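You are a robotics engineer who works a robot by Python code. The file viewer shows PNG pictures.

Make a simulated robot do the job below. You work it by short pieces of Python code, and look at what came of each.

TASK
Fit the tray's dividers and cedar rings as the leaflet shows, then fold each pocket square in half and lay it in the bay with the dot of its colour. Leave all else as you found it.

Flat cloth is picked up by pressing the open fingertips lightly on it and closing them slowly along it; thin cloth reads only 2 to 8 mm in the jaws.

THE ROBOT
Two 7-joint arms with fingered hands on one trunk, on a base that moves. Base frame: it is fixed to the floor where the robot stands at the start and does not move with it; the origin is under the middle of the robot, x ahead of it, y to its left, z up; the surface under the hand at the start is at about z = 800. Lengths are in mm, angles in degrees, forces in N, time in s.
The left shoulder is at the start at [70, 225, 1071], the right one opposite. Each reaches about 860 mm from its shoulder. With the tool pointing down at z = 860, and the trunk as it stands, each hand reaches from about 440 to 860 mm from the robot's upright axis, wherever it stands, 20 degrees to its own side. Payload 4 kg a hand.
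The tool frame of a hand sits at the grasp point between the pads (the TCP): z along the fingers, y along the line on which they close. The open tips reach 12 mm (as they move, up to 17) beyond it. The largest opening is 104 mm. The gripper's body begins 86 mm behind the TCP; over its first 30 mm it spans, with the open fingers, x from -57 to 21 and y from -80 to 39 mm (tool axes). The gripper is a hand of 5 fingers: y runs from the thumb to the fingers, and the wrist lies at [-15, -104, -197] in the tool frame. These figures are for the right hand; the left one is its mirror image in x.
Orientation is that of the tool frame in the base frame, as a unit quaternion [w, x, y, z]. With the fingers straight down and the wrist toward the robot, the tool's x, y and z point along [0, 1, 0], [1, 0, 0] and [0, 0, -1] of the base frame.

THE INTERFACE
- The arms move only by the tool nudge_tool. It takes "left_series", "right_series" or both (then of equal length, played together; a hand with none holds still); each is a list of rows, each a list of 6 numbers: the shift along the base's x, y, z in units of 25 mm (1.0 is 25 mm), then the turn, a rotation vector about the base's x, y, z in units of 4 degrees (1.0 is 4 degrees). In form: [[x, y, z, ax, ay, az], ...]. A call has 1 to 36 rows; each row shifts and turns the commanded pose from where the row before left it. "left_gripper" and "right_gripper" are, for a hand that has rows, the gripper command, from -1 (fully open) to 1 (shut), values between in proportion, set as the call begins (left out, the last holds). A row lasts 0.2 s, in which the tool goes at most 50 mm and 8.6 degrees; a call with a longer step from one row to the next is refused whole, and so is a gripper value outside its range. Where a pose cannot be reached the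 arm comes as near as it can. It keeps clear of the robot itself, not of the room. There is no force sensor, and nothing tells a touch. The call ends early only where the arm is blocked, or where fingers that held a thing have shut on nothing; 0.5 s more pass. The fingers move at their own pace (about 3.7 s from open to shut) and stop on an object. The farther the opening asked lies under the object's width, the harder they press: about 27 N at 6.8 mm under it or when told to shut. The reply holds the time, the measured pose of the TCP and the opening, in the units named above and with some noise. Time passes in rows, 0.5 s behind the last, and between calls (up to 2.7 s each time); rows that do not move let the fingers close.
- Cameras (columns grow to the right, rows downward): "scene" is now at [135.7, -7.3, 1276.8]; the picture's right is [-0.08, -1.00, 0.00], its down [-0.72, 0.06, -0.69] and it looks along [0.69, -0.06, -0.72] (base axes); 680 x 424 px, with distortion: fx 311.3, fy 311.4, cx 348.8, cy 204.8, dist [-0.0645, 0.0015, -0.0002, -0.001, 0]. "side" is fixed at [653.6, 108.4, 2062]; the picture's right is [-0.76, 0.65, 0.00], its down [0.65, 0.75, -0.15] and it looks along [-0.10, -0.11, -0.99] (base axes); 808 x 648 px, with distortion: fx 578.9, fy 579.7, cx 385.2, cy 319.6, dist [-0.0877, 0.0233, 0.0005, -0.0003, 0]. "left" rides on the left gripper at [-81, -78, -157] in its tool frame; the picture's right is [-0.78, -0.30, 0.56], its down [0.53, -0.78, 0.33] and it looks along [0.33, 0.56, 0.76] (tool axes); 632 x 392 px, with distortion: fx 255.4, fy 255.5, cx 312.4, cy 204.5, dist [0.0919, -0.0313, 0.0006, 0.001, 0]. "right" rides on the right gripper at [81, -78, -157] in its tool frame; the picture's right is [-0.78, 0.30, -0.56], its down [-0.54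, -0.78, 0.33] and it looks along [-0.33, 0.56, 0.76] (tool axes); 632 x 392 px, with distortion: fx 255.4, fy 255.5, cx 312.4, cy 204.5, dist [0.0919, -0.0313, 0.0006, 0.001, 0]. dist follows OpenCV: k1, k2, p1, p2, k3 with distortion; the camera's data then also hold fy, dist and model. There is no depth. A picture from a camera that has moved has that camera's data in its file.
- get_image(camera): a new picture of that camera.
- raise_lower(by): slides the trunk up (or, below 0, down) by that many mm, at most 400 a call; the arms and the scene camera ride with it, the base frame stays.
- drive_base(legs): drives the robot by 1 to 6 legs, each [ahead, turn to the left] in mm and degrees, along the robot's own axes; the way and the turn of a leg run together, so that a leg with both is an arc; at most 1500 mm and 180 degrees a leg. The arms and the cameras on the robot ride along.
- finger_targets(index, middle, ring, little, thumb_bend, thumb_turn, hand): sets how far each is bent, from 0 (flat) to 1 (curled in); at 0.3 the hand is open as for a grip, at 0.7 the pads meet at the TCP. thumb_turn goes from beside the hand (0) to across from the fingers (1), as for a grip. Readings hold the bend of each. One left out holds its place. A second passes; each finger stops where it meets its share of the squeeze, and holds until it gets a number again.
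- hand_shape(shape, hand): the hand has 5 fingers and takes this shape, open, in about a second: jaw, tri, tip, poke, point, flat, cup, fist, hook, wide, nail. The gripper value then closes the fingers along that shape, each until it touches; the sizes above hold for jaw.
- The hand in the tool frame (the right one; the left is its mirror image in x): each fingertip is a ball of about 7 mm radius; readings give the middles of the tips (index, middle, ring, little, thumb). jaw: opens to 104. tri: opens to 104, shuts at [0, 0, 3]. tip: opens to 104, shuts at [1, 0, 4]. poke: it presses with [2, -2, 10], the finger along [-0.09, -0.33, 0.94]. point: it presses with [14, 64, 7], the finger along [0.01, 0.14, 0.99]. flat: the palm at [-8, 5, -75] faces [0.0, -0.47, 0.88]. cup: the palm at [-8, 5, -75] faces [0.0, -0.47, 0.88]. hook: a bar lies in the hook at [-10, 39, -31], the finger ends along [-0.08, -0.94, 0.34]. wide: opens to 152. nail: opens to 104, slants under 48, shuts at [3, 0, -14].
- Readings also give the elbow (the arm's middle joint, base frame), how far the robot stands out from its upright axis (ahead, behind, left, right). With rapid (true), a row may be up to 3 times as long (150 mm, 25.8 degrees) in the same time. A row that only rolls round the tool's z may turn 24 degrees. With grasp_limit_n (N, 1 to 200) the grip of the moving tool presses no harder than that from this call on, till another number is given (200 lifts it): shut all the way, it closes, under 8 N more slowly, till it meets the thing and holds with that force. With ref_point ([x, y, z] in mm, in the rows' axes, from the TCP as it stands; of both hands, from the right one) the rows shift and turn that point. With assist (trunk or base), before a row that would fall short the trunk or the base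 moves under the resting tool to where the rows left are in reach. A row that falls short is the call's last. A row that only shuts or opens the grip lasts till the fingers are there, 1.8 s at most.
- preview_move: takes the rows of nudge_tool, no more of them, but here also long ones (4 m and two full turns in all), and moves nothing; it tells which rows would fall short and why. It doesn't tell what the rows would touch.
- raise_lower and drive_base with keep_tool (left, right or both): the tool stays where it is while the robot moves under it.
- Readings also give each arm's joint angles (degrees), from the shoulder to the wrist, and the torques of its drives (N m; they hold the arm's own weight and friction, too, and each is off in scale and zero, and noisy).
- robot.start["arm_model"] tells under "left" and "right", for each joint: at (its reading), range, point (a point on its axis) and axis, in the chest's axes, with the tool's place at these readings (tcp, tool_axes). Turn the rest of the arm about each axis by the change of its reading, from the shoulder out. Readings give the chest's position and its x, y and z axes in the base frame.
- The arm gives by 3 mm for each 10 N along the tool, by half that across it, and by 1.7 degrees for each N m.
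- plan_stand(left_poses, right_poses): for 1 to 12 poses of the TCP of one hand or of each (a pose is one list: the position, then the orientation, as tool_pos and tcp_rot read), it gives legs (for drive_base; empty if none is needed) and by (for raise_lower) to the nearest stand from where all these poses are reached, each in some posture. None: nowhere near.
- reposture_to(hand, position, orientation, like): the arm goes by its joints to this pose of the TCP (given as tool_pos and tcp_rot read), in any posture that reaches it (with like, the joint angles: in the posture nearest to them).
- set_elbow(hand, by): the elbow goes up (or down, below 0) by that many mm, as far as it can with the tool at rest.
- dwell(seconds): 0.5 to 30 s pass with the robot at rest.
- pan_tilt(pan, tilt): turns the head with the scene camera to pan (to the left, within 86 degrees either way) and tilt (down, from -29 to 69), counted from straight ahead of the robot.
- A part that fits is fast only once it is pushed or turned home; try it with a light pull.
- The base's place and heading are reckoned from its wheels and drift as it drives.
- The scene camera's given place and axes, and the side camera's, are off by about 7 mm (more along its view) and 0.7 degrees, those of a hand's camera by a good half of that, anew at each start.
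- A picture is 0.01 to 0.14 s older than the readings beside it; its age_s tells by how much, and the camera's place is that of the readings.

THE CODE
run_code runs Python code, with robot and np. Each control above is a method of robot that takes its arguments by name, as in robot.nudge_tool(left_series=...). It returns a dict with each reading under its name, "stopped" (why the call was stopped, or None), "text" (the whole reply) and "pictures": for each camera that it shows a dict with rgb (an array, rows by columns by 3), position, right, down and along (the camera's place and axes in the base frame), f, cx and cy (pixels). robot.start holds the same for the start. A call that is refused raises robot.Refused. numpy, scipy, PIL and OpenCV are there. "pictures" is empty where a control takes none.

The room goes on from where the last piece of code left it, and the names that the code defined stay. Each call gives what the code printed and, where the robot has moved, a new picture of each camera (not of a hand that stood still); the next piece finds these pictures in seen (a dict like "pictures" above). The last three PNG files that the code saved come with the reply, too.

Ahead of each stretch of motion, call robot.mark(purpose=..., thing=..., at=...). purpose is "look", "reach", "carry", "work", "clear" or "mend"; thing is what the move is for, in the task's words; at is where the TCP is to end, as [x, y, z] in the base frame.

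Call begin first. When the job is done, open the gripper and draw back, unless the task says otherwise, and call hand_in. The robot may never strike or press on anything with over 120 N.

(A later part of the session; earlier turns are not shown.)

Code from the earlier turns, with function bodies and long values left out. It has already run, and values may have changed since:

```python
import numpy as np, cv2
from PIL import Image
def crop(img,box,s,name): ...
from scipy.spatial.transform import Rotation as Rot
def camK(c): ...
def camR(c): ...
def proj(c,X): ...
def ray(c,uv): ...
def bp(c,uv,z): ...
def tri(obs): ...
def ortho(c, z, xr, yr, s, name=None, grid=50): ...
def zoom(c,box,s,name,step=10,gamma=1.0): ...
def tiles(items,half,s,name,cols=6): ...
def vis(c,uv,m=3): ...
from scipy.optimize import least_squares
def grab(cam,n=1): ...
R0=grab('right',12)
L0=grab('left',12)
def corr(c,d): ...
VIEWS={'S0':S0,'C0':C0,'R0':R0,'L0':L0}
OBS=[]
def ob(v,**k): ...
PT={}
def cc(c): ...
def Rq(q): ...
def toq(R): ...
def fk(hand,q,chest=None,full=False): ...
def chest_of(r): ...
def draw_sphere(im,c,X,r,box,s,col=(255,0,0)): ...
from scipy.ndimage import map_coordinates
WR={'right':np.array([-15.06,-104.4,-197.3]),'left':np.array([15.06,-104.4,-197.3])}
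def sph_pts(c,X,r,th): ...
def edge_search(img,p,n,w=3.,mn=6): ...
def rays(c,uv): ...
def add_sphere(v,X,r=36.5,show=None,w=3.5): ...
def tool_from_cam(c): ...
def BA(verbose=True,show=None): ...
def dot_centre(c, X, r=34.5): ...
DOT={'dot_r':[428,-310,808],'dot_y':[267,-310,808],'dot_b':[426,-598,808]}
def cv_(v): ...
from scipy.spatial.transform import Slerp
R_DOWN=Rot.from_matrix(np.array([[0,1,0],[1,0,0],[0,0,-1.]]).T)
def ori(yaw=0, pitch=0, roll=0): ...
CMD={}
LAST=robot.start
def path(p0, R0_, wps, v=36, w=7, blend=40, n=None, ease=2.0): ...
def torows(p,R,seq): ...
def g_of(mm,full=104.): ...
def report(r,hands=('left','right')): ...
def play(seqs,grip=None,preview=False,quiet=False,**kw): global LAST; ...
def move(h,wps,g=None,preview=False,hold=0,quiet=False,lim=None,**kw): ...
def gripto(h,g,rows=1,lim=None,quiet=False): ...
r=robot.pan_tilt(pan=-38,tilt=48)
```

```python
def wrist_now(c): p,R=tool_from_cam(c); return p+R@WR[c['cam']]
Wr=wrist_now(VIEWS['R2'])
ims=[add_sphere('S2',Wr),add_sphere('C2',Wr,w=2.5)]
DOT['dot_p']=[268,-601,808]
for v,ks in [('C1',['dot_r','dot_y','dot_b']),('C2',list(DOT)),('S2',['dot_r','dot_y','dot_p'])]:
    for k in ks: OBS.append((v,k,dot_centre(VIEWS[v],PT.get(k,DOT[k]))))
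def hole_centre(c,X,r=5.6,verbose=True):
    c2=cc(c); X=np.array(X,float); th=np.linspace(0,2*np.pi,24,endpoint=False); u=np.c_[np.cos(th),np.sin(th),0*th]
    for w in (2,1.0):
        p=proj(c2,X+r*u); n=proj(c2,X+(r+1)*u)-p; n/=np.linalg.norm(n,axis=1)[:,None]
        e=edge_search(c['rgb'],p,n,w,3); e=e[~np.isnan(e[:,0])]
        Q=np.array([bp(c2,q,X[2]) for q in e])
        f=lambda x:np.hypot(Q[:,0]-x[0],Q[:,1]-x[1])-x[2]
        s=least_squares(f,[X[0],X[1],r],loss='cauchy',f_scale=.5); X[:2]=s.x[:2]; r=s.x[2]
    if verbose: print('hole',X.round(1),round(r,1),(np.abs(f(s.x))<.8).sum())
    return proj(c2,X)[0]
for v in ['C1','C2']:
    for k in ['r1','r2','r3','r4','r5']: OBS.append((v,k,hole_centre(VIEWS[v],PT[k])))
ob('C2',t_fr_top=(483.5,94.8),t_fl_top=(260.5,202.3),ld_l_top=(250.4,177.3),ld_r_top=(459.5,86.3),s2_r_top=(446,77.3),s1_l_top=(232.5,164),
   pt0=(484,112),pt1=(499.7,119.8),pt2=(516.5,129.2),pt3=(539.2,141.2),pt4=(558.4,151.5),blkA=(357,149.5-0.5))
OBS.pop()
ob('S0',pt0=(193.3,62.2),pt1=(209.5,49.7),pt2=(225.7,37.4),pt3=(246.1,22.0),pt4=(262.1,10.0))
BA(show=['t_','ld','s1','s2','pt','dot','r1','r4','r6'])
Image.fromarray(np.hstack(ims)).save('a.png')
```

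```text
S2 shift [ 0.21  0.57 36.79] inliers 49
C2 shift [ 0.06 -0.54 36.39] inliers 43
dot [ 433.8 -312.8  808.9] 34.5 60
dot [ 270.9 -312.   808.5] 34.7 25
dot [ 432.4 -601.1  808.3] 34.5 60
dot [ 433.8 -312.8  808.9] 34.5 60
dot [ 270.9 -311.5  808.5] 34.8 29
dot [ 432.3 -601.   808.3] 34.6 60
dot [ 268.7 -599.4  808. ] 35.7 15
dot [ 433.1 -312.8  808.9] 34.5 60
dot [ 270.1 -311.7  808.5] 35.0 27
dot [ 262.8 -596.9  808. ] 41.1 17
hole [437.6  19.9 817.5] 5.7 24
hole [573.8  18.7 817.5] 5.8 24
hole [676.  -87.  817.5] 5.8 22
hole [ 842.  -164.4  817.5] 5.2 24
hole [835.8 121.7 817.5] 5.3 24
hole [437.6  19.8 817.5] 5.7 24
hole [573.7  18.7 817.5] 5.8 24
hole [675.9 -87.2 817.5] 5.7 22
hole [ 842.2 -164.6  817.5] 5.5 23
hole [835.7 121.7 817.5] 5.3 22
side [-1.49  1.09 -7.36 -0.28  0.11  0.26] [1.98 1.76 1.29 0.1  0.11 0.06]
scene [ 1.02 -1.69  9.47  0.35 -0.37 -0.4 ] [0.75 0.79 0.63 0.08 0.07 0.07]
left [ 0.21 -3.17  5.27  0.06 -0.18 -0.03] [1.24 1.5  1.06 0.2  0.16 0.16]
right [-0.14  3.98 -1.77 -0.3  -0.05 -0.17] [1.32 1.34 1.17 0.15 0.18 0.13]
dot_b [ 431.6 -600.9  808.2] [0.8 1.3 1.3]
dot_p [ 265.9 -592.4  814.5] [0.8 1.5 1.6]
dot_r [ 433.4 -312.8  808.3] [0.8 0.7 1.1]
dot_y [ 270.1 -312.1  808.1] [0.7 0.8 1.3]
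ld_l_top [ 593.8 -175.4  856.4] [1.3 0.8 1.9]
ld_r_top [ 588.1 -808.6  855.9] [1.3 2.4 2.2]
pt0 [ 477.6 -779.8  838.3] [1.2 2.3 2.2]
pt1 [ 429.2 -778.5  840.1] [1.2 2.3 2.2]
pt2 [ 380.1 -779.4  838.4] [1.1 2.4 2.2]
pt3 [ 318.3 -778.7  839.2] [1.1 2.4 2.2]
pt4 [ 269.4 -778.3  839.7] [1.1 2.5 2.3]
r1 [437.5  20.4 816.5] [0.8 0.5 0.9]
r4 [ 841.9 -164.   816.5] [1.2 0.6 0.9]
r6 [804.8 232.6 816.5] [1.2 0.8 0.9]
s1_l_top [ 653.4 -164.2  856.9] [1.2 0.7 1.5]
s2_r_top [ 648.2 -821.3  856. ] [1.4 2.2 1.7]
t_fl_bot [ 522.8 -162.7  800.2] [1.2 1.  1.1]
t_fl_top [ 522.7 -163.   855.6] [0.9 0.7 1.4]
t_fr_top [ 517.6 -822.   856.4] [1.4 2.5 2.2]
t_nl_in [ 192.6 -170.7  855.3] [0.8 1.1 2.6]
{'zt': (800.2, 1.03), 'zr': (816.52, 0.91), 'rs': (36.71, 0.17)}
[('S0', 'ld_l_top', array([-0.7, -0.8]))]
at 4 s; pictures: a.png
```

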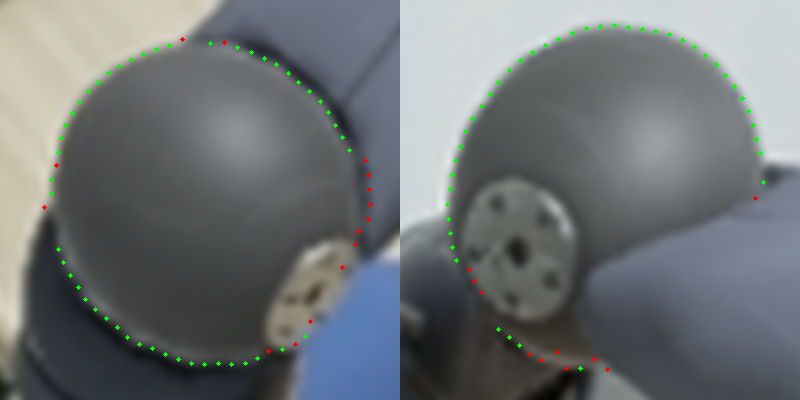

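```python
OBS[:]=[o for o in OBS if o[1]!='dot_p']; PT.pop('dot_p')
def box_edges(p,R,dims,cpos):
    # R: 3x3 columns = (length, thickness, height) axes; returns silhouette edges as sign tuples
    h=np.array(dims)/2; loc=R.T@(cpos-p); front={(k,s):(s*loc[k]>h[k]) for k in range(3) for s in(1,-1)}
    out=[]
    for k in range(3):
        i,j=[a for a in range(3) if a!=k]
        for si in(1,-1):
            for sj in(1,-1):
                if front[(i,si)]!=front[(j,sj)]:
                    a=np.zeros(3);a[i]=si;a[j]=sj;b=a.copy();a[k]=-1;b[k]=1;out.append((a,b))
    return out
def samp(img,q): return np.stack([map_coordinates(img[...,k].astype(np.float32),[q[:,1],q[:,0]],order=1,mode='nearest') for k in range(3)],1)
def brownness(c): return (c[:,0]-c[:,1])/(c.sum(1)+20)*3
def isbrown(c): return (brownness(c)>.17)&(c[:,1]>=c[:,2]-3)&(c[:,0]<185)
def col_edge(img,p,n,w):
    # half-way crossing between the colours inside and outside
    t=np.arange(-w-1.5,w+1.51,.25); f=img.astype(np.float32); out=np.full((len(p),2),np.nan)
    q=(p[:,None,:]+t[None,:,None]*n[:,None,:]).reshape(-1,2); C=samp(f,q).reshape(len(p),len(t),3)
    for i in range(len(p)):
        b=isbrown(C[i]); js=[j for j in range(4,len(t)-7) if b[j] and not b[j+1]]
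        if not js: continue
        j=min(js,key=lambda j:abs(t[j])); lo=max(0,j-6);hi=min(len(t)-1,j+6)
        a,o=C[i,lo],C[i,hi]
        if not b[max(0,j-3)] or b[hi]: continue
        wv=np.array([.299,.587,.114]); dl=(o-a)@wv
        if abs(dl)>18: s=(C[i,lo:hi+1]-a)@wv/dl
        else:
            d=o-a
            if np.linalg.norm(d)<20: continue
            s=(C[i,lo:hi+1]-a)@d/(d@d)
        k=np.where((s[:-1]<.5)&(s[1:]>=.5))[0]
        if len(k)==0: continue
        k=k[0]; out[i]=p[i]+n[i]*(t[lo+k]+.25*(.5-s[k])/(s[k+1]-s[k]))
    return out
def fit_box(cams,p,R,dims,free_dims=False,ws=(3,1.5,1.0),prior=(5,3),name=None,verbose=True,sc=3):
    p=np.array(p,float);dims=np.array(dims,float);R=np.array(R); p0=p.copy();R0=R.copy()
    x=np.zeros(9)
    def pose(x): return p0+R0@x[:3],R0@Rot.from_rotvec(np.radians(x[3:6])).as_matrix(),dims+(x[6:] if free_dims else 0)
    for w in ws:
        pp,RR,dd=pose(x); E=[]
        for ci,c in enumerate(cams):
            ctr=None
            for a,b in box_edges(pp,RR,dd,c['position']):
                A=pp+RR@(a*dd/2);B=pp+RR@(b*dd/2); Ln=np.linalg.norm(B-A)
                m=max(2,int(Ln/4)); tt=(np.arange(m)+.5)/m
                if Ln<10: tt=np.array([.4,.6])
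                elif Ln<100: tt=.12+.76*tt
                X=A+np.outer(tt,B-A); Y=(X-c['position'])@camR(c).T
                ok=(Y[:,2]>30)&(np.abs(Y[:,0])<1.3*Y[:,2])&(np.abs(Y[:,1])<.9*Y[:,2]); X=X[ok]
                if len(X)<1: continue
                u=proj(c,X); tg=proj(c,X+(B-A)/Ln)-u; tg/=np.linalg.norm(tg,axis=1)[:,None]; n=np.c_[-tg[:,1],tg[:,0]]
                ins=proj(c,X-RR@((a+b)/2))-u; n*=-np.sign((n*ins).sum(1))[:,None]
                H_,W_=c['rgb'].shape[:2]; ok=(u[:,0]>5)&(u[:,1]>5)&(u[:,0]<W_-6)&(u[:,1]<H_-6)
                if ok.sum()<1: continue
                e=col_edge(c['rgb'],u[ok],n[ok],w*(2 if c['cam'] in('left','right') else 1)); e=e[~np.isnan(e[:,0])]
                if len(e)>=1: E.append((ci,a,b,e,rays(c,e)))
        def res(x,ret=False):
            pp,RR,dd=pose(x); r=[];rr=[]
            for ci,a,b,e,D in E:
                c=cams[ci];A=pp+RR@(a*dd/2);B=pp+RR@(b*dd/2); nn=camR(c)@np.cross(A-c['position'],B-A); nn/=np.linalg.norm(nn[:2])
                d=(D/D[:,2:])@nn*c['f']; rr.append(d); r.append(d/.35)
            if ret: return rr
            return np.concatenate(r+[x[:3]/prior[0]*3,x[3:6]/prior[1]*3,x[6:]/2])
        s=least_squares(res,x,loss='cauchy'); x=s.x
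    pp,RR,dd=pose(x); rr=res(x,True)
    if verbose:
        print('centre',pp.round(2),'dims',dd.round(2),'axes L',RR[:,0].round(4),'H',RR[:,2].round(4))
        print([(cams[ci]['cam'],''.join('-0+'[int(v)+1] for v in (a+b)/2),len(e),round(float(np.median(d)),2)) for (ci,a,b,e,D),d in zip(E,rr)])
    if name:
        ims=[]
        for ci,c in enumerate(cams):
            es=[e for cj,a,b,e,D in E if cj==ci]
            if not es: continue
            al=np.vstack(es); box=(int(al[:,0].min())-12,int(al[:,1].min())-12,int(al[:,0].max())+12,int(al[:,1].max())+12)
            s_=min(760/(box[2]-box[0]),640/(box[3]-box[1])); im=zoom(c,box,s_,None,0)
            for (cj,a,b,e,D),d in zip(E,rr):
                if cj==ci:
                    for q,dq in zip(e,d): cv2.circle(im,(int((q[0]-box[0])*s_),int((q[1]-box[1])*s_)),1,(0,255,0) if abs(dq)<.6 else (255,0,0),-1)
            o=np.zeros((640,760,3),np.uint8);o[:im.shape[0],:im.shape[1]]=im[:640,:760];ims.append(o)
        if len(ims)%2: ims.append(np.zeros_like(ims[0]))
        Image.fromarray(np.vstack([np.hstack(ims[i:i+2]) for i in range(0,len(ims),2)])).save(name)
    return pp,RR,dd
def Rdiv(ang): a=np.radians(ang); return np.array([[np.cos(a),-np.sin(a),0],[np.sin(a),np.cos(a),0],[0,0,1]])
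BA(verbose=False)
cams=[cv_(v) for v in ['S0','C0','C1','C2','R0']]
LD=fit_box(cams,(591,-492,832),Rdiv(89.5),(635,6,48),True,name='a.png')
S1=fit_box(cams,(651,-323,832),Rdiv(89.5),(317,6,48),True)
S2=fit_box(cams,(649,-663,832),Rdiv(89.5),(317,6,48),True)
fit_box([cv_('R2')],*LD,name='b.png',prior=(3,.05))
```

```text
centre [ 590.75 -492.84  830.37] dims [634.47   4.5   47.13] axes L [0.0065 1.     0.0015] H [ 0.0347 -0.0018  0.9994]
[('side', '0++', 83, 0.05), ('side', '0--', 45, -0.06), ('scene', '0+-', 124, -0.02), ('scene', '0-+', 42, 0.01), ('scene', '+0-', 1, -0.6), ('scene', '+-0', 11, -0.17), ('scene', '-+0', 3, 0.03), ('scene', '0+-', 126, 0.0), ('scene', '0-+', 32, -0.05), ('scene', '+-0', 11, -0.07), ('scene', '-+0', 2, -0.17), ('scene', '0+-', 126, 0.01), ('scene', '0-+', 40, -0.01), ('scene', '+0-', 1, -0.76), ('scene', '+-0', 11, -0.09), ('scene', '-+0', 11, 0.02), ('right', '0+-', 27, 0.06), ('right', '0-+', 80, 0.04), ('right', '+-0', 11, 0.79)]
centre [ 650.66 -322.24  832.21] dims [312.43   7.14  42.53] axes L [ 0.0172  0.9997 -0.0181] H [0.0059 0.018  0.9998]
[('side', '0+-', 10, 1.05), ('side', '0-+', 13, 0.12), ('scene', '0+-', 8, 0.09), ('scene', '0-+', 78, -0.05), ('scene', '+0-', 1, -0.46), ('scene', '-0+', 2, -0.13), ('scene', '+-0', 10, 0.18), ('scene', '-+0', 10, -0.12), ('scene', '0+-', 6, -0.01), ('scene', '0-+', 78, -0.09), ('scene', '+0-', 2, -0.21), ('scene', '-0+', 2, 0.06), ('scene', '+-0', 10, -0.03), ('scene', '-+0', 10, -0.0), ('scene', '0+-', 6, -0.01), ('scene', '0-+', 78, 0.09), ('scene', '+0-', 2, -0.19), ('scene', '-0+', 2, -0.18), ('scene', '+-0', 10, -0.08), ('scene', '-+0', 10, 0.1), ('right', '0+-', 44, -0.07), ('right', '0-+', 23, -0.13), ('right', '+0-', 2, 0.06), ('right', '+-0', 10, -0.14)]
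centre [ 649.23 -662.24  830.66] dims [314.88   5.72  44.44] axes L [0.0056 1.     0.0053] H [ 0.0206 -0.0054  0.9998]
[('side', '0++', 23, 0.14), ('side', '0--', 18, -0.12), ('side', '+0-', 2, -0.21), ('side', '++0', 3, -0.39), ('scene', '0+-', 6, 0.62), ('scene', '0-+', 78, -0.05), ('scene', '+0-', 2, 0.13), ('scene', '-0+', 1, -0.49), ('scene', '+-0', 11, -0.28), ('scene', '-+0', 11, 0.01), ('scene', '0+-', 1, 0.61), ('scene', '0-+', 66, -0.01), ('scene', '+0-', 2, -0.09), ('scene', '+-0', 11, 0.15), ('scene', '-+0', 2, -0.39), ('scene', '0+-', 1, 0.69), ('scene', '0-+', 65, -0.03), ('scene', '+0-', 2, -0.02), ('scene', '-0+', 1, 0.16), ('scene', '+-0', 9, 0.09), ('scene', '-+0', 11, -0.03), ('right', '0+-', 48, -0.06), ('right', '0-+', 8, 0.1), ('right', '+0-', 2, -0.82), ('right', '+-0', 11, -0.02)]
centre [ 588.88 -492.83  834.89] dims [634.47   4.5   47.13] axes L [0.0066 1.     0.0016] H [ 0.0347 -0.0018  0.9994]
[('right', '0+-', 54, -0.02), ('right', '0-+', 35, -0.01)]
at 4 s; pictures: a.png, b.png
```

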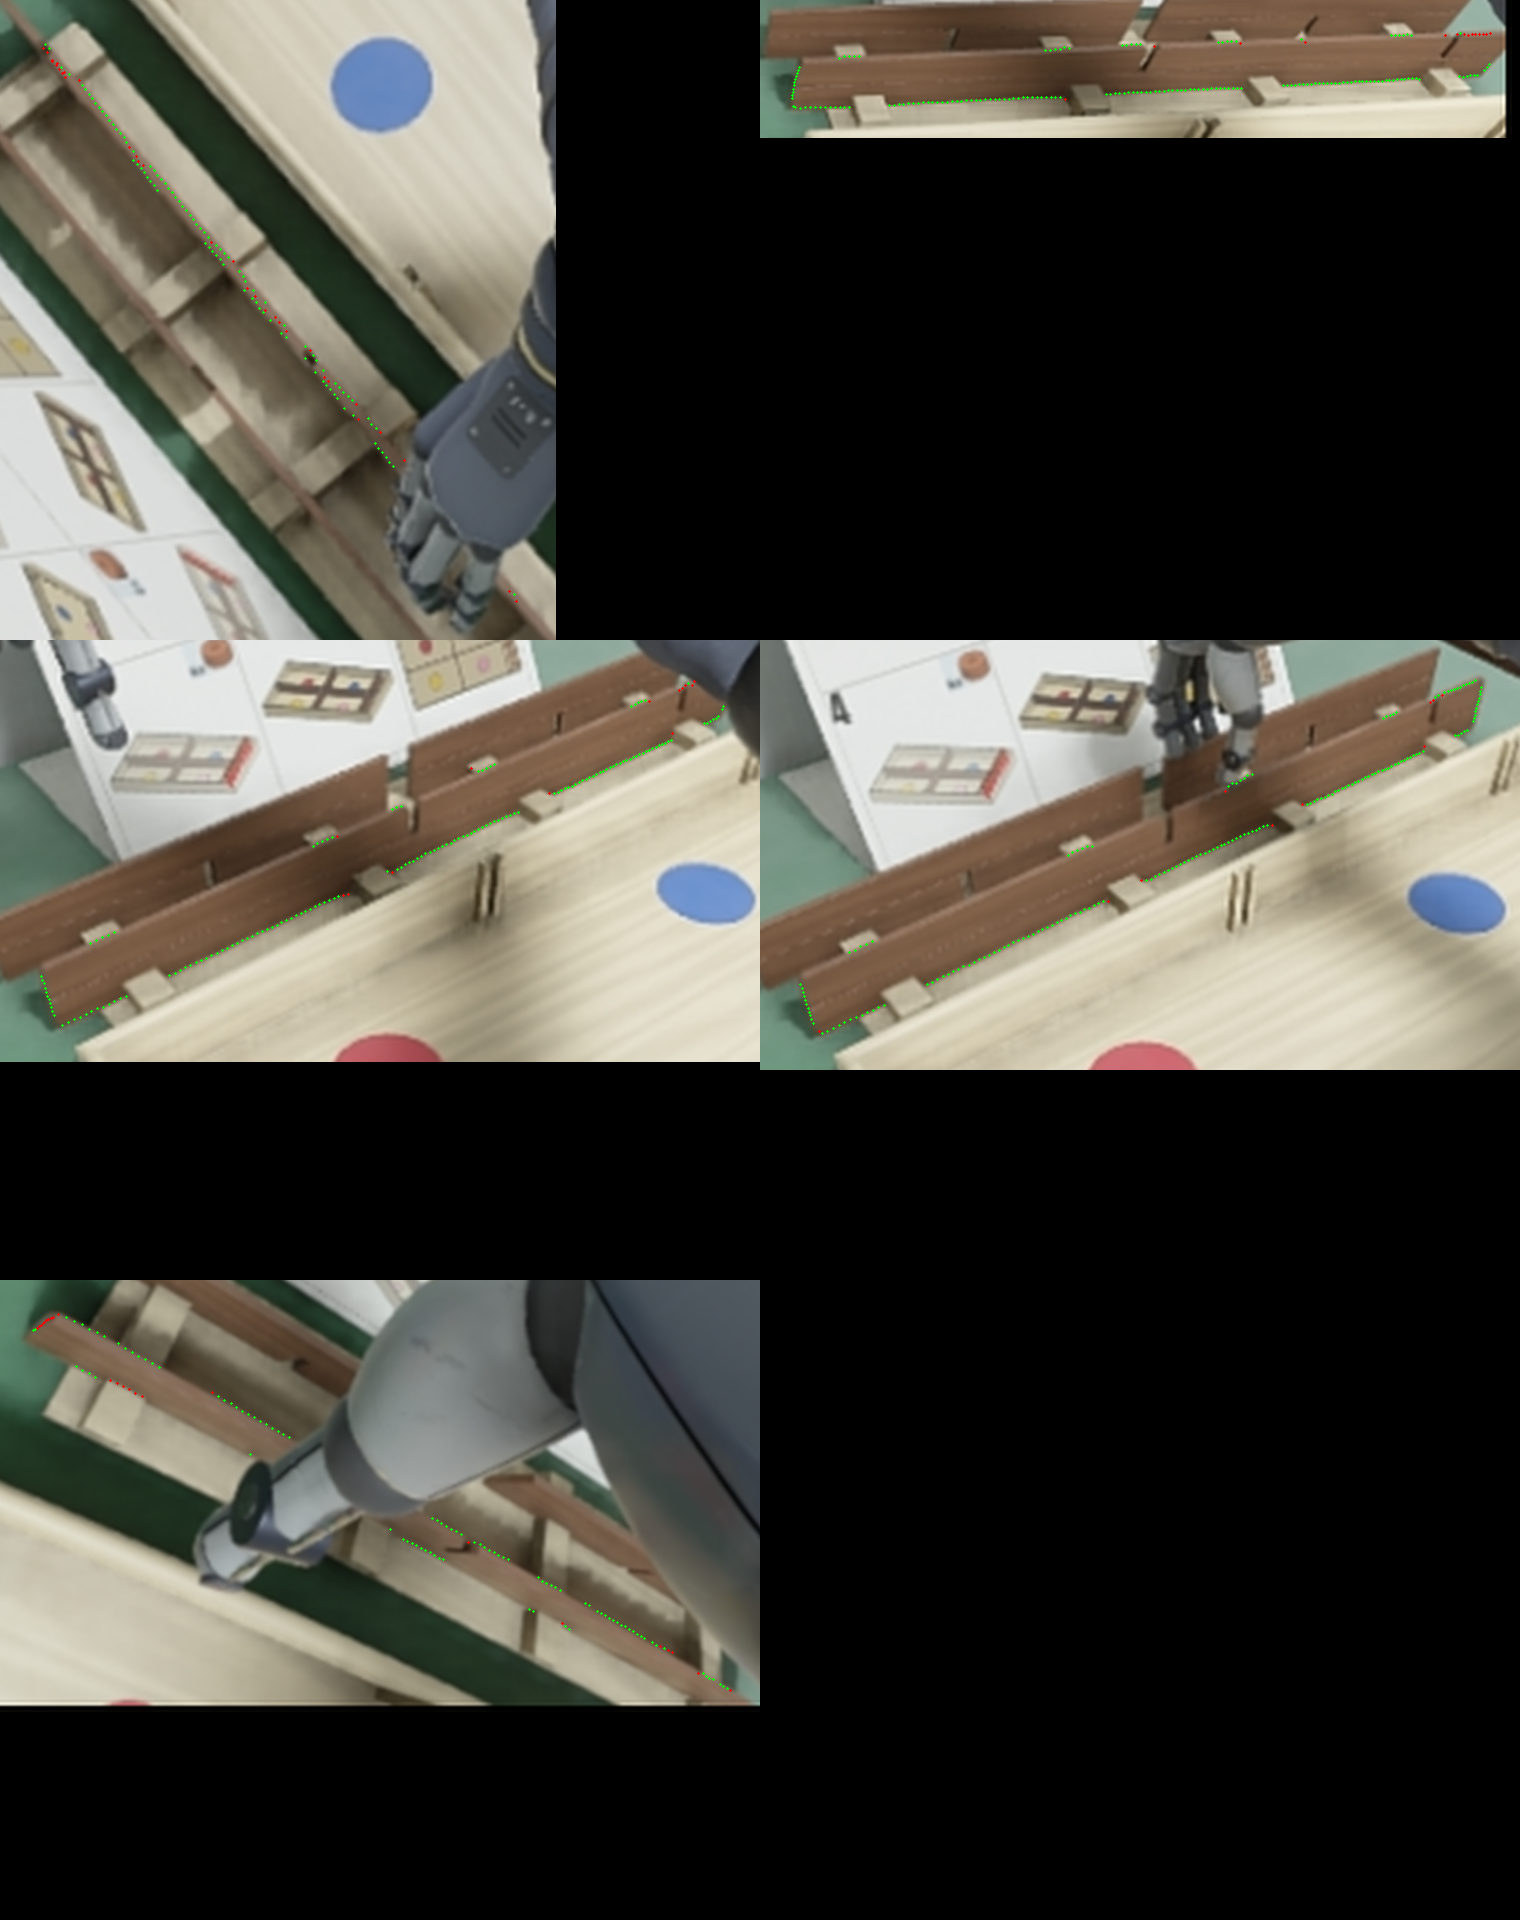

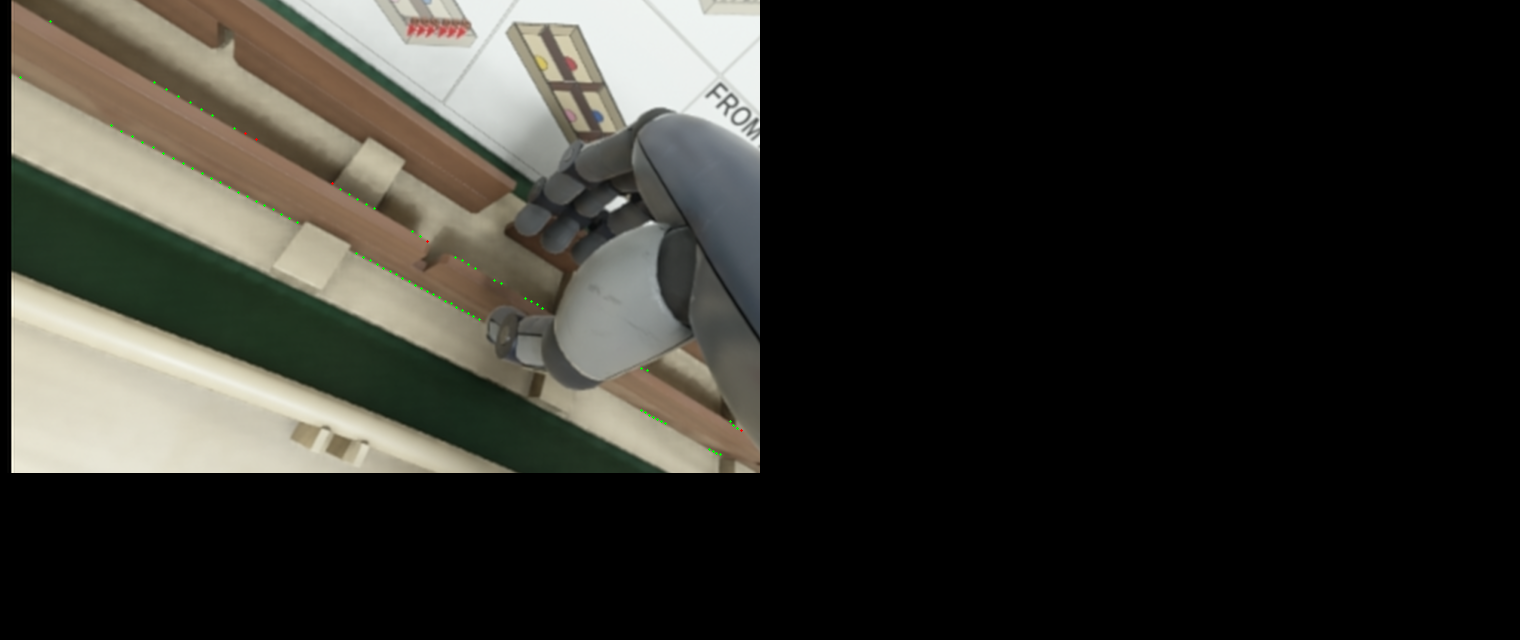

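```python
move('right',[((591,-489,838),None)],v=20)
r=gripto('right',1,rows=1)
print(r['right_fingertips'],r['right_bend'])
```

```text
right pos [ 590.7 -489.3  838.2] err [-0.3 -0.3  0.2] roterr [0. 0. 0.] open 36.3 q [60.2, 72.1, -57.3, 84.2, -106.2, 56.8, -168.4]
t 5.4 stopped None chest [0.2, -0.3, 1070.7]
right pos [ 590.9 -488.9  838.8] err [-0.1  0.1  0.8] roterr [-0.2  0.   0.4] open 0.0 q [60.2, 72.1, -57.2, 84.2, -105.9, 56.8, -168.9]
t 7.9 stopped None chest [0.2, -0.2, 1070.7]
[[4.9, 5.3, 3.0], [-10.2, 5.2, 4.5], [-27.2, 5.1, -0.3], [-42.7, 3.9, -11.6], [0.2, -10.5, 2.0]] [0.71, 0.7, 0.71, 0.71, 0.68, 1.0]
at 8 s; pictures: scene, right, side
```

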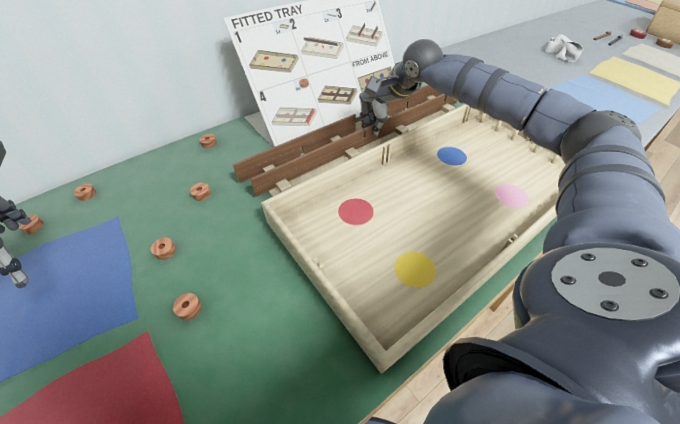

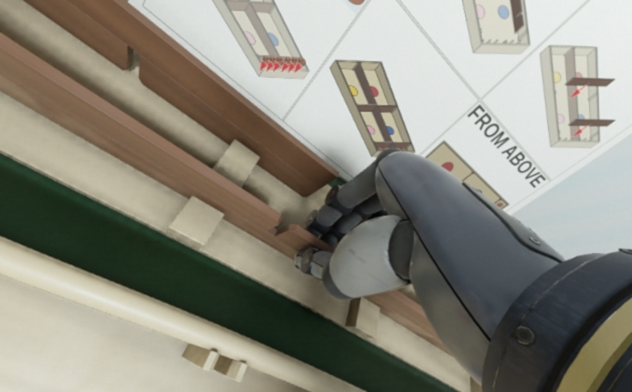

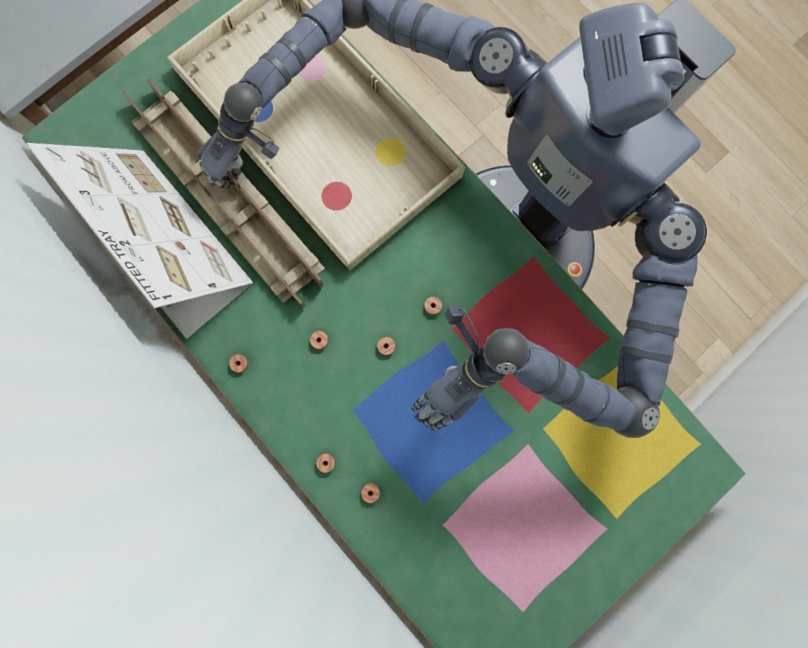

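```python
VIEWS['R3']=grab('right',8); C3=grab('scene',8); S3=grab('side',8)
print(tool_from_cam(VIEWS['R3']))
zoom(VIEWS['R3'],(130,150,400,392),5,'a.png')
o=fit_box([cc(C3),cc(S3),cc(VIEWS['R3'])],(590.7,-492.5,831),Rdiv(89.55),(635,4.5,47),name='b.png')
```

```text
(array([ 591.15183161, -489.02556955,  838.41740785]), array([[ 0.00060745,  0.999999  ,  0.00127702],
       [ 0.99999876, -0.00060559, -0.00145045],
       [-0.00144968,  0.0012779 , -0.99999813]]))
centre [ 589.   -492.92  831.36] dims [635.    4.5  47. ] axes L [0.0078 1.     0.0016] H [-0.022  -0.0014  0.9998]
[('scene', '0+-', 124, 0.01), ('scene', '0-+', 31, -0.16), ('scene', '+-0', 11, 0.01), ('side', '0++', 58, 0.86), ('side', '0--', 62, -1.11), ('right', '0+-', 46, 0.07), ('right', '0-+', 36, -0.11)]
at 8 s; pictures: a.png, b.png
```

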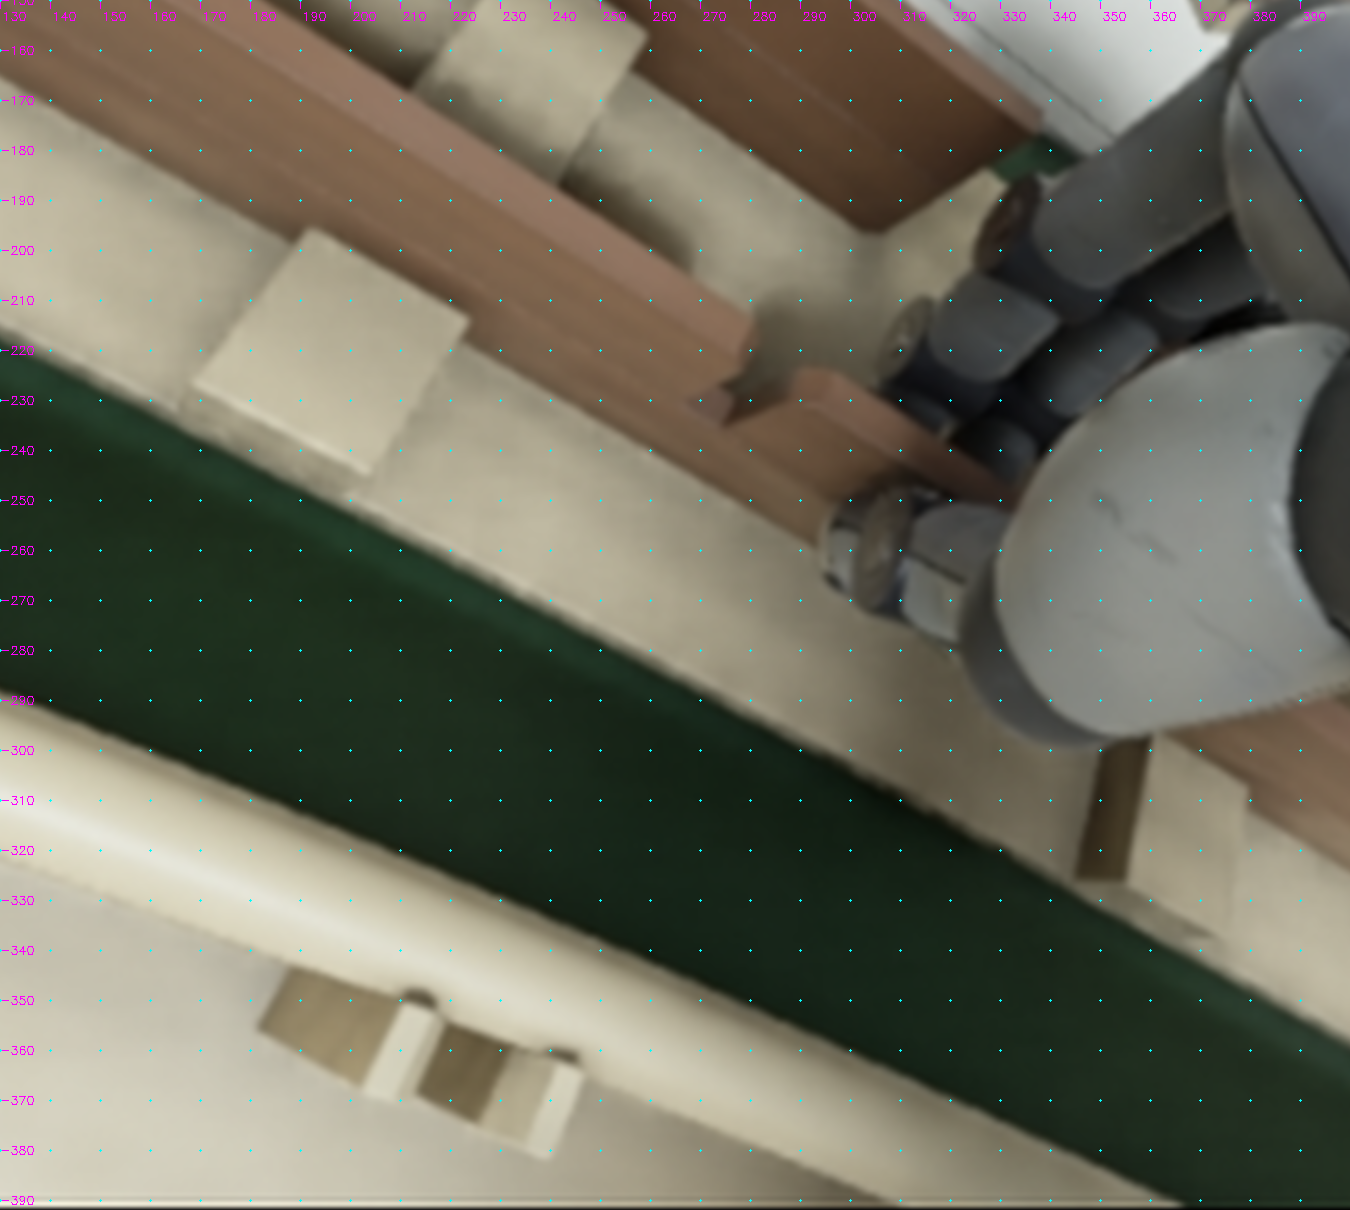

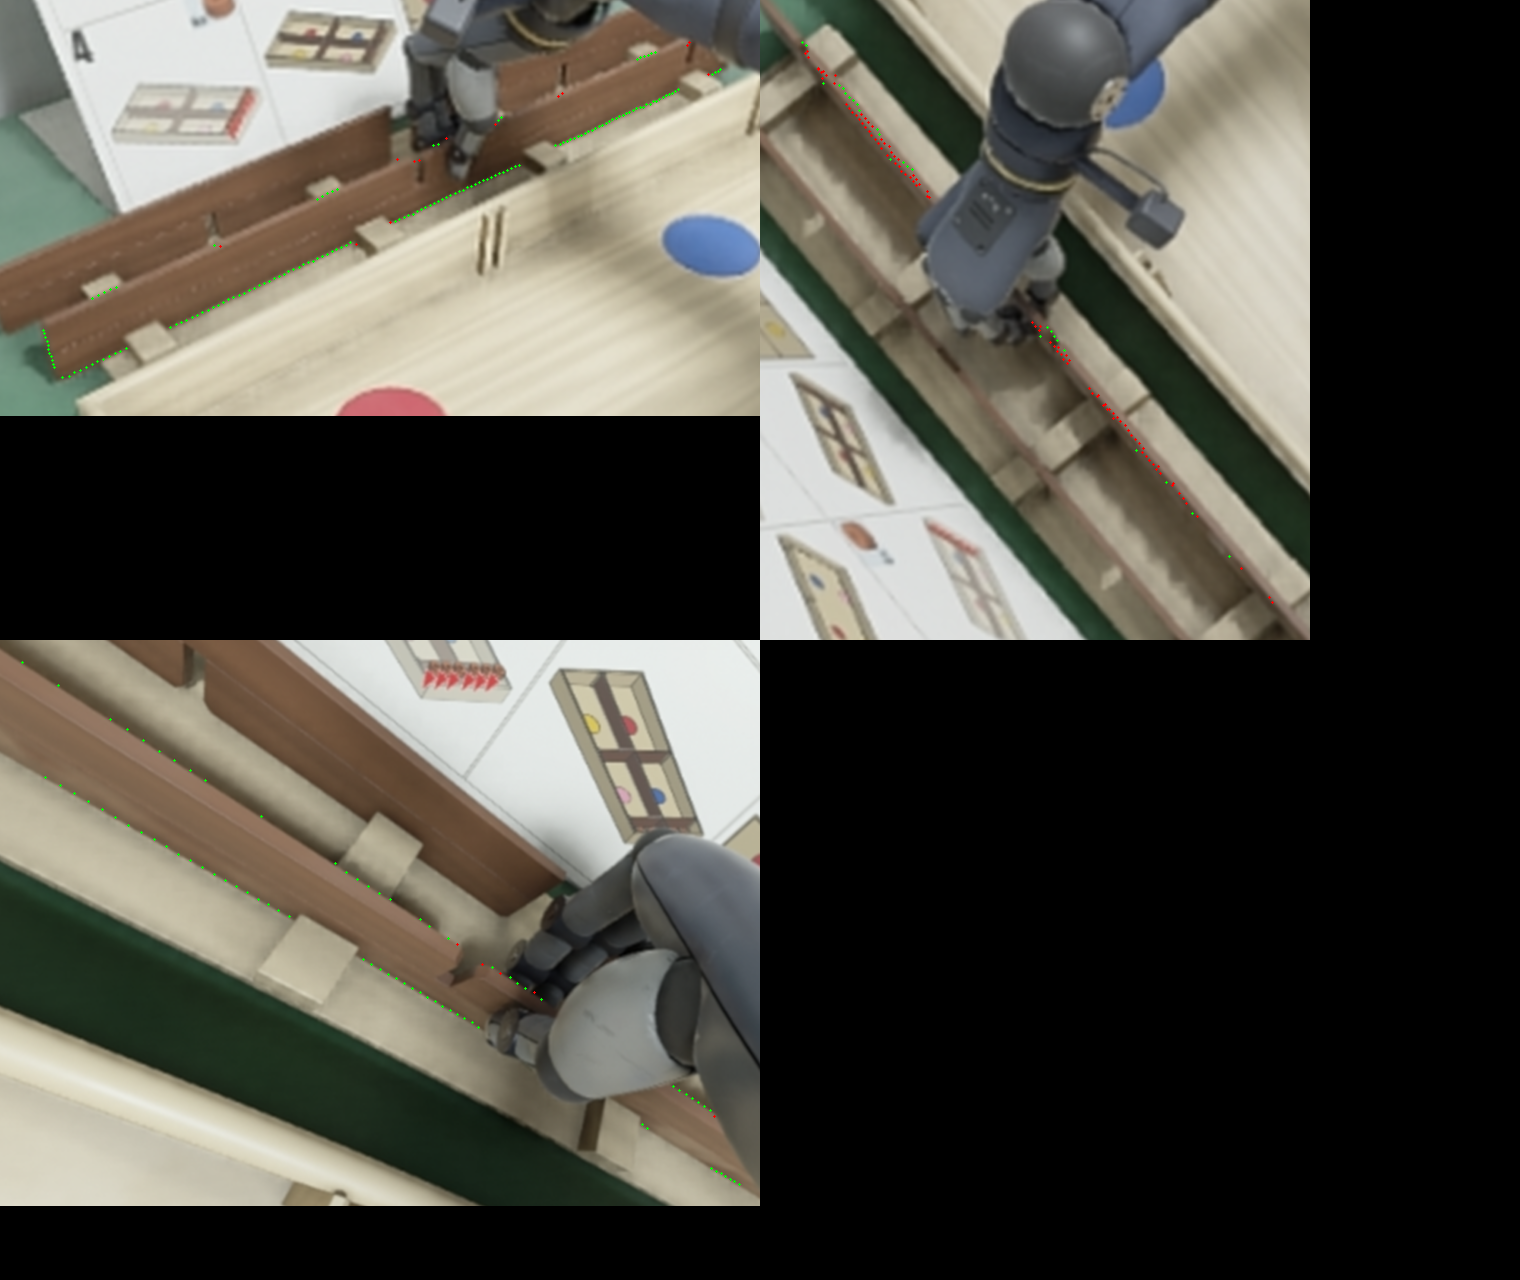

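```python
robot.mark(purpose='carry',thing='long divider',at=[352,-489,838])
move('right',[((591,-489,906),None)],v=12)
R4=grab('right',8); C4=grab('scene',8); S4=grab('side',8)
print(tool_from_cam(R4),LAST['right_fingertips'])
zoom(S4,(110,50,350,310),4,'a.png')
```

```text
right pos [ 590.6 -489.2  906. ] err [-0.4 -0.2  0. ] roterr [0. 0. 0.] open 0.0 q [67.2, 71.7, -54.1, 84.4, -105.0, 66.8, -169.5]
t 10.0 stopped None chest [0.3, -0.3, 1070.7]
(array([ 590.76744521, -489.46570118,  905.7072588 ]), array([[ 0.00698608,  0.99997521,  0.00087751],
       [ 0.99997548, -0.00698566, -0.00048389],
       [-0.00047775,  0.00088086, -0.9999995 ]])) [[6.6, 6.7, 3.9], [-13.9, 4.0, 4.1], [-26.9, 3.4, -1.2], [-42.4, 1.9, -12.5], [2.2, -9.1, 1.6]]
at 10 s; pictures: scene, right, side, a.png
```

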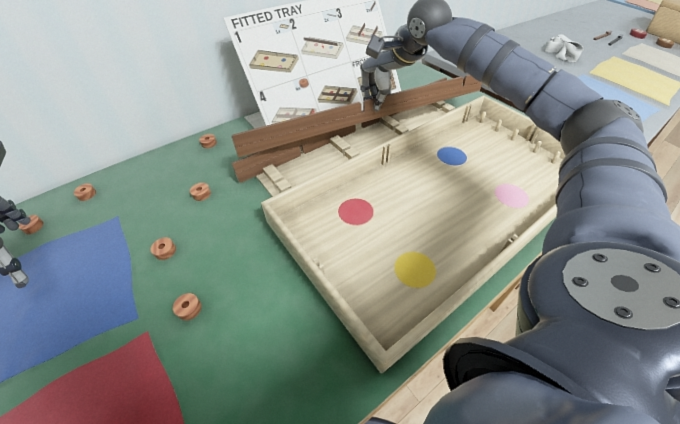

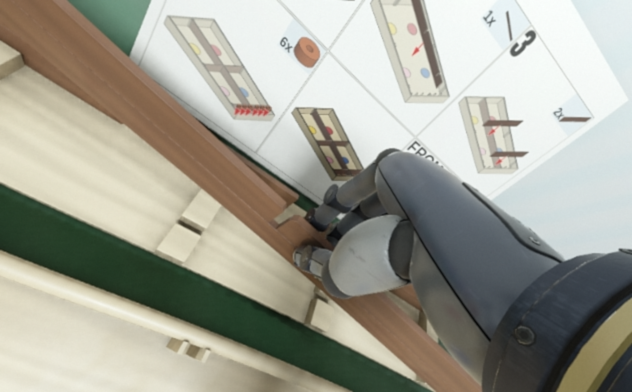

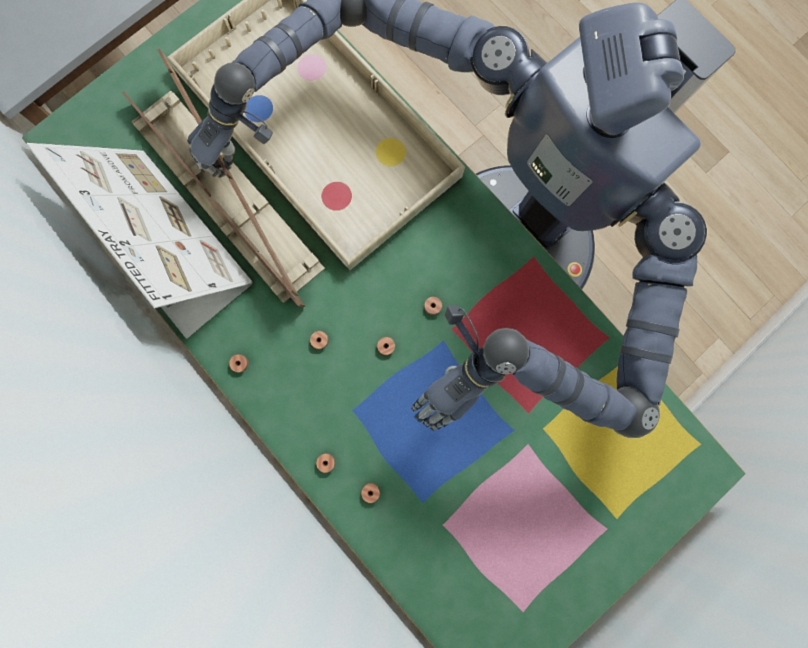

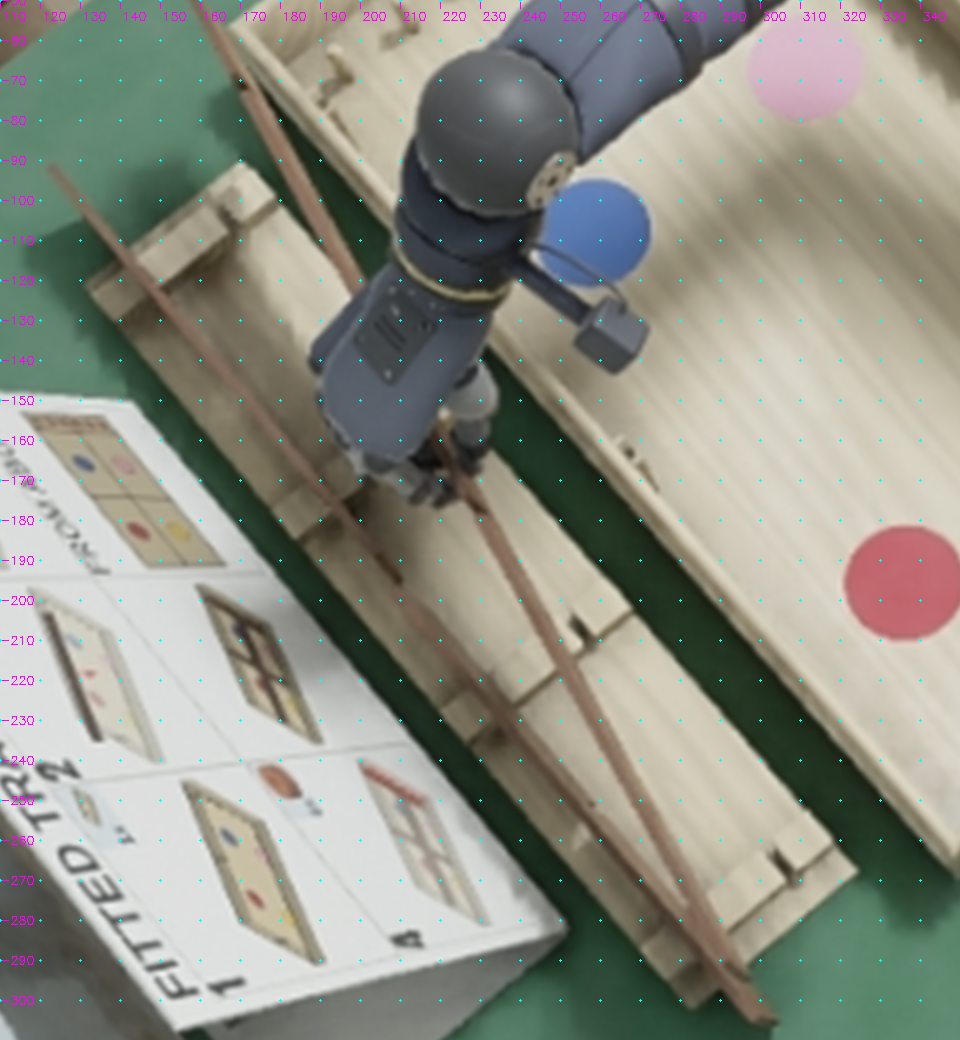

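```python
zoom(C4,(220,60,500,200),5,'a.png')
zoom(S4,(140,35,200,95),10,'b.png')
print(bp(cc(S4),(301,304),924),bp(cc(S4),(160,50),924))
```

```text
[ 654.396455   -147.60386022  924.        ] [ 526.68956882 -793.1323511   924.        ]
at 10 s; pictures: a.png, b.png
```

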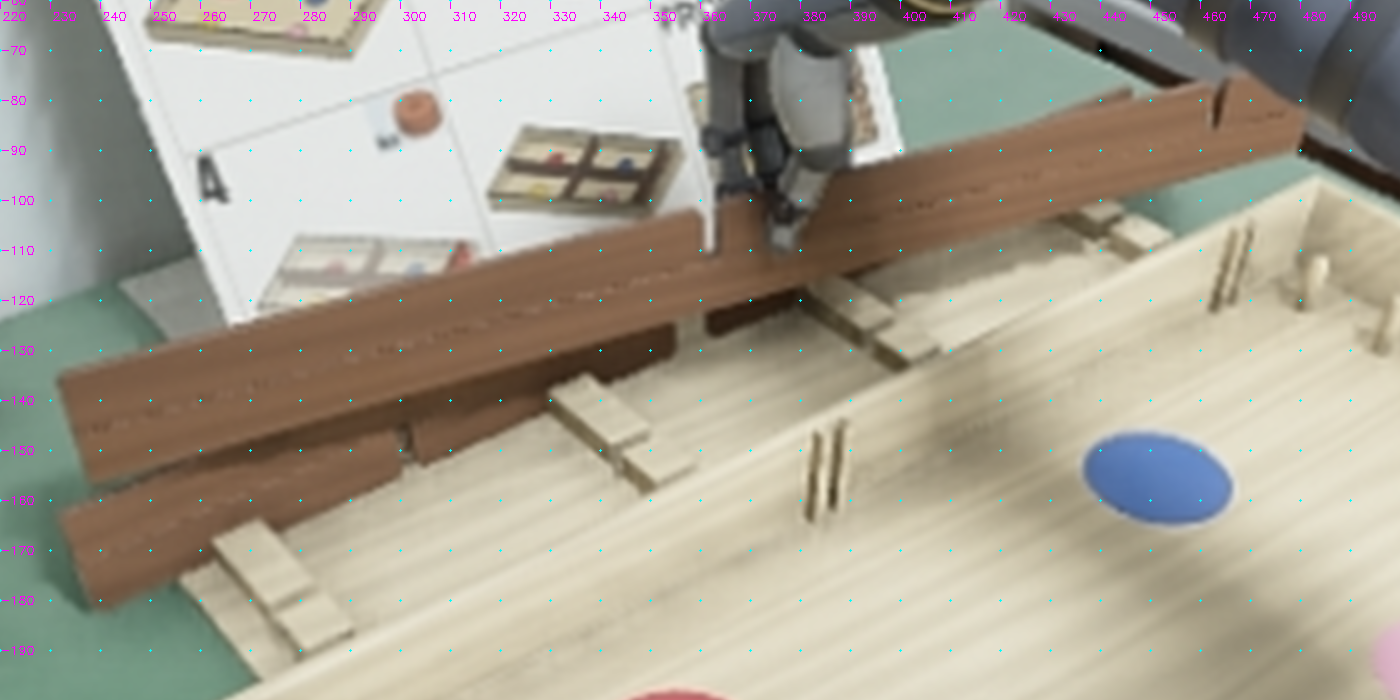

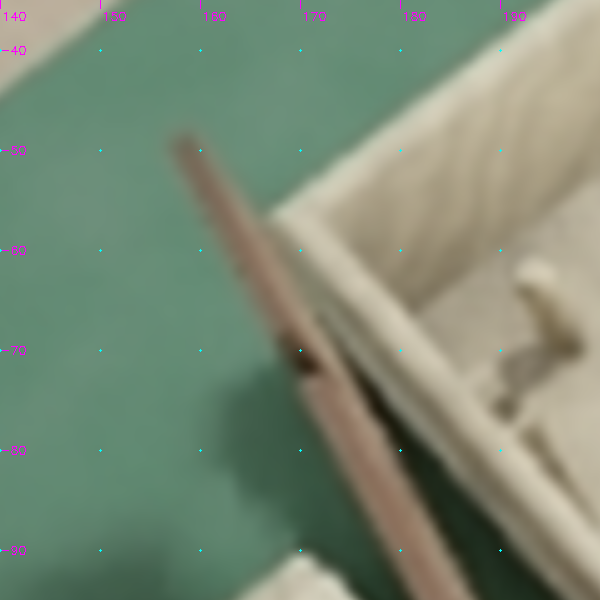

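```python
def col_edge(img,p,n,w):
    t=np.arange(-w-2.5,w+2.51,.25); out=np.full((len(p),2),np.nan); tg=np.c_[-n[:,1],n[:,0]]
    C=0
    for o in(-.8,0,.8):
        q=(p[:,None,:]+t[None,:,None]*n[:,None,:]+o*tg[:,None,:]).reshape(-1,2); C=C+samp(img,q).reshape(len(p),len(t),3)/3
    wv=np.array([.299,.587,.114])
    for i in range(len(p)):
        c=C[i]; Y=c@wv; Cr=c[:,0]-Y; br=brownness(c)
        gY=np.zeros(len(t));gC=gY.copy(); gY[2:-2]=Y[4:]-Y[:-4]; gC[2:-2]=Cr[4:]-Cr[:-4]
        g=np.hypot(gY,1.2*gC); best=None
        for j in range(8,len(t)-8):
            if g[j]>=g[j-1] and g[j]>g[j+1] and g[j]>9 and br[j-5]>.11 and br[j-5]-br[j+7]>.08 and c[j-5,0]<190 and c[j-5,1]>c[j-5,2]-3:
                sc=g[j]/(1+(t[j]/w)**2)
                if best is None or sc>best[0]: best=(sc,j)
        if best is None: continue
        j=best[1]; gg=np.abs(gY) if abs(gY[j])>7 else g
        wt=np.clip(gg[j-4:j+5]-.55*gg[j-4:j+5].max(),0,None); out[i]=p[i]+n[i]*(wt@t[j-4:j+5])/wt.sum()
    return out
cams=[cv_(v) for v in ['S0','C0','C1','C2','R0','R2']]
LD=fit_box(cams,(590.5,-492,832),Rdiv(89.55),(635,6,48),True)
A_,_=tri([(cc(S4),(299.5,303)),(cc(C4),(231.8,135))]);print(A_,_)
B_,_=tri([(cc(S4),(158.2,48.5)),(cc(C4),(481,72.5))]);print(B_,_)
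ang=np.degrees(np.arctan2(*(A_-B_)[1::-1]))
Lx=(A_-B_)/np.linalg.norm(A_-B_);Ty=np.cross([0,0,1],Lx);Ty/=np.linalg.norm(Ty);Rg=np.c_[Lx,Ty,np.cross(Lx,Ty)]
o=fit_box([cc(C4),cc(S4),cc(R4)],(A_+B_)/2-[0,0,24],Rg,LD[2],name='a.png',ws=(5,3,1.5,1),prior=(8,8))
```

```text
centre [ 590.09 -492.18  831.22] dims [634.83   5.65  47.4 ] axes L [0.0068 1.     0.0006] H [ 0.0205 -0.0008  0.9998]
[('side', '0++', 108, 0.01), ('side', '0--', 19, 0.04), ('scene', '0+-', 126, -0.0), ('scene', '0-+', 55, 0.17), ('scene', '+0-', 1, 0.18), ('scene', '+-0', 11, -0.06), ('scene', '-+0', 2, -0.07), ('scene', '0+-', 128, -0.01), ('scene', '0-+', 63, -1.11), ('scene', '+-0', 11, 0.02), ('scene', '-+0', 2, 0.05), ('scene', '0+-', 128, 0.02), ('scene', '0-+', 55, -0.05), ('scene', '+-0', 11, 0.11), ('scene', '-+0', 11, 0.02), ('right', '0+-', 95, 0.01), ('right', '0-+', 23, -0.04), ('right', '+-0', 3, 2.32), ('right', '0+-', 88, -0.01), ('right', '0-+', 7, -0.09)]
[ 654.14610565 -167.44948703  918.20977004] [14.653557011443697, 14.653557011443716]
[ 528.51309467 -798.49517773  922.13963492] [1.8821397489376335, 1.8821397489379346]
centre [ 588.37 -490.2   898.18] dims [634.83   5.65  47.4 ] axes L [0.1947 0.9809 0.0011] H [ 0.082  -0.0174  0.9965]
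[('scene', '0+-', 73, -0.16), ('scene', '0-+', 128, 0.08), ('scene', '+0-', 2, -0.01), ('scene', '+-0', 11, -0.04), ('scene', '-+0', 4, 0.45), ('side', '0+-', 122, 0.33), ('side', '0-+', 116, -0.13), ('side', '-+0', 7, -1.31), ('right', '0+-', 83, -0.07), ('right', '0-+', 46, 0.16)]
at 10 s; pictures: a.png
```

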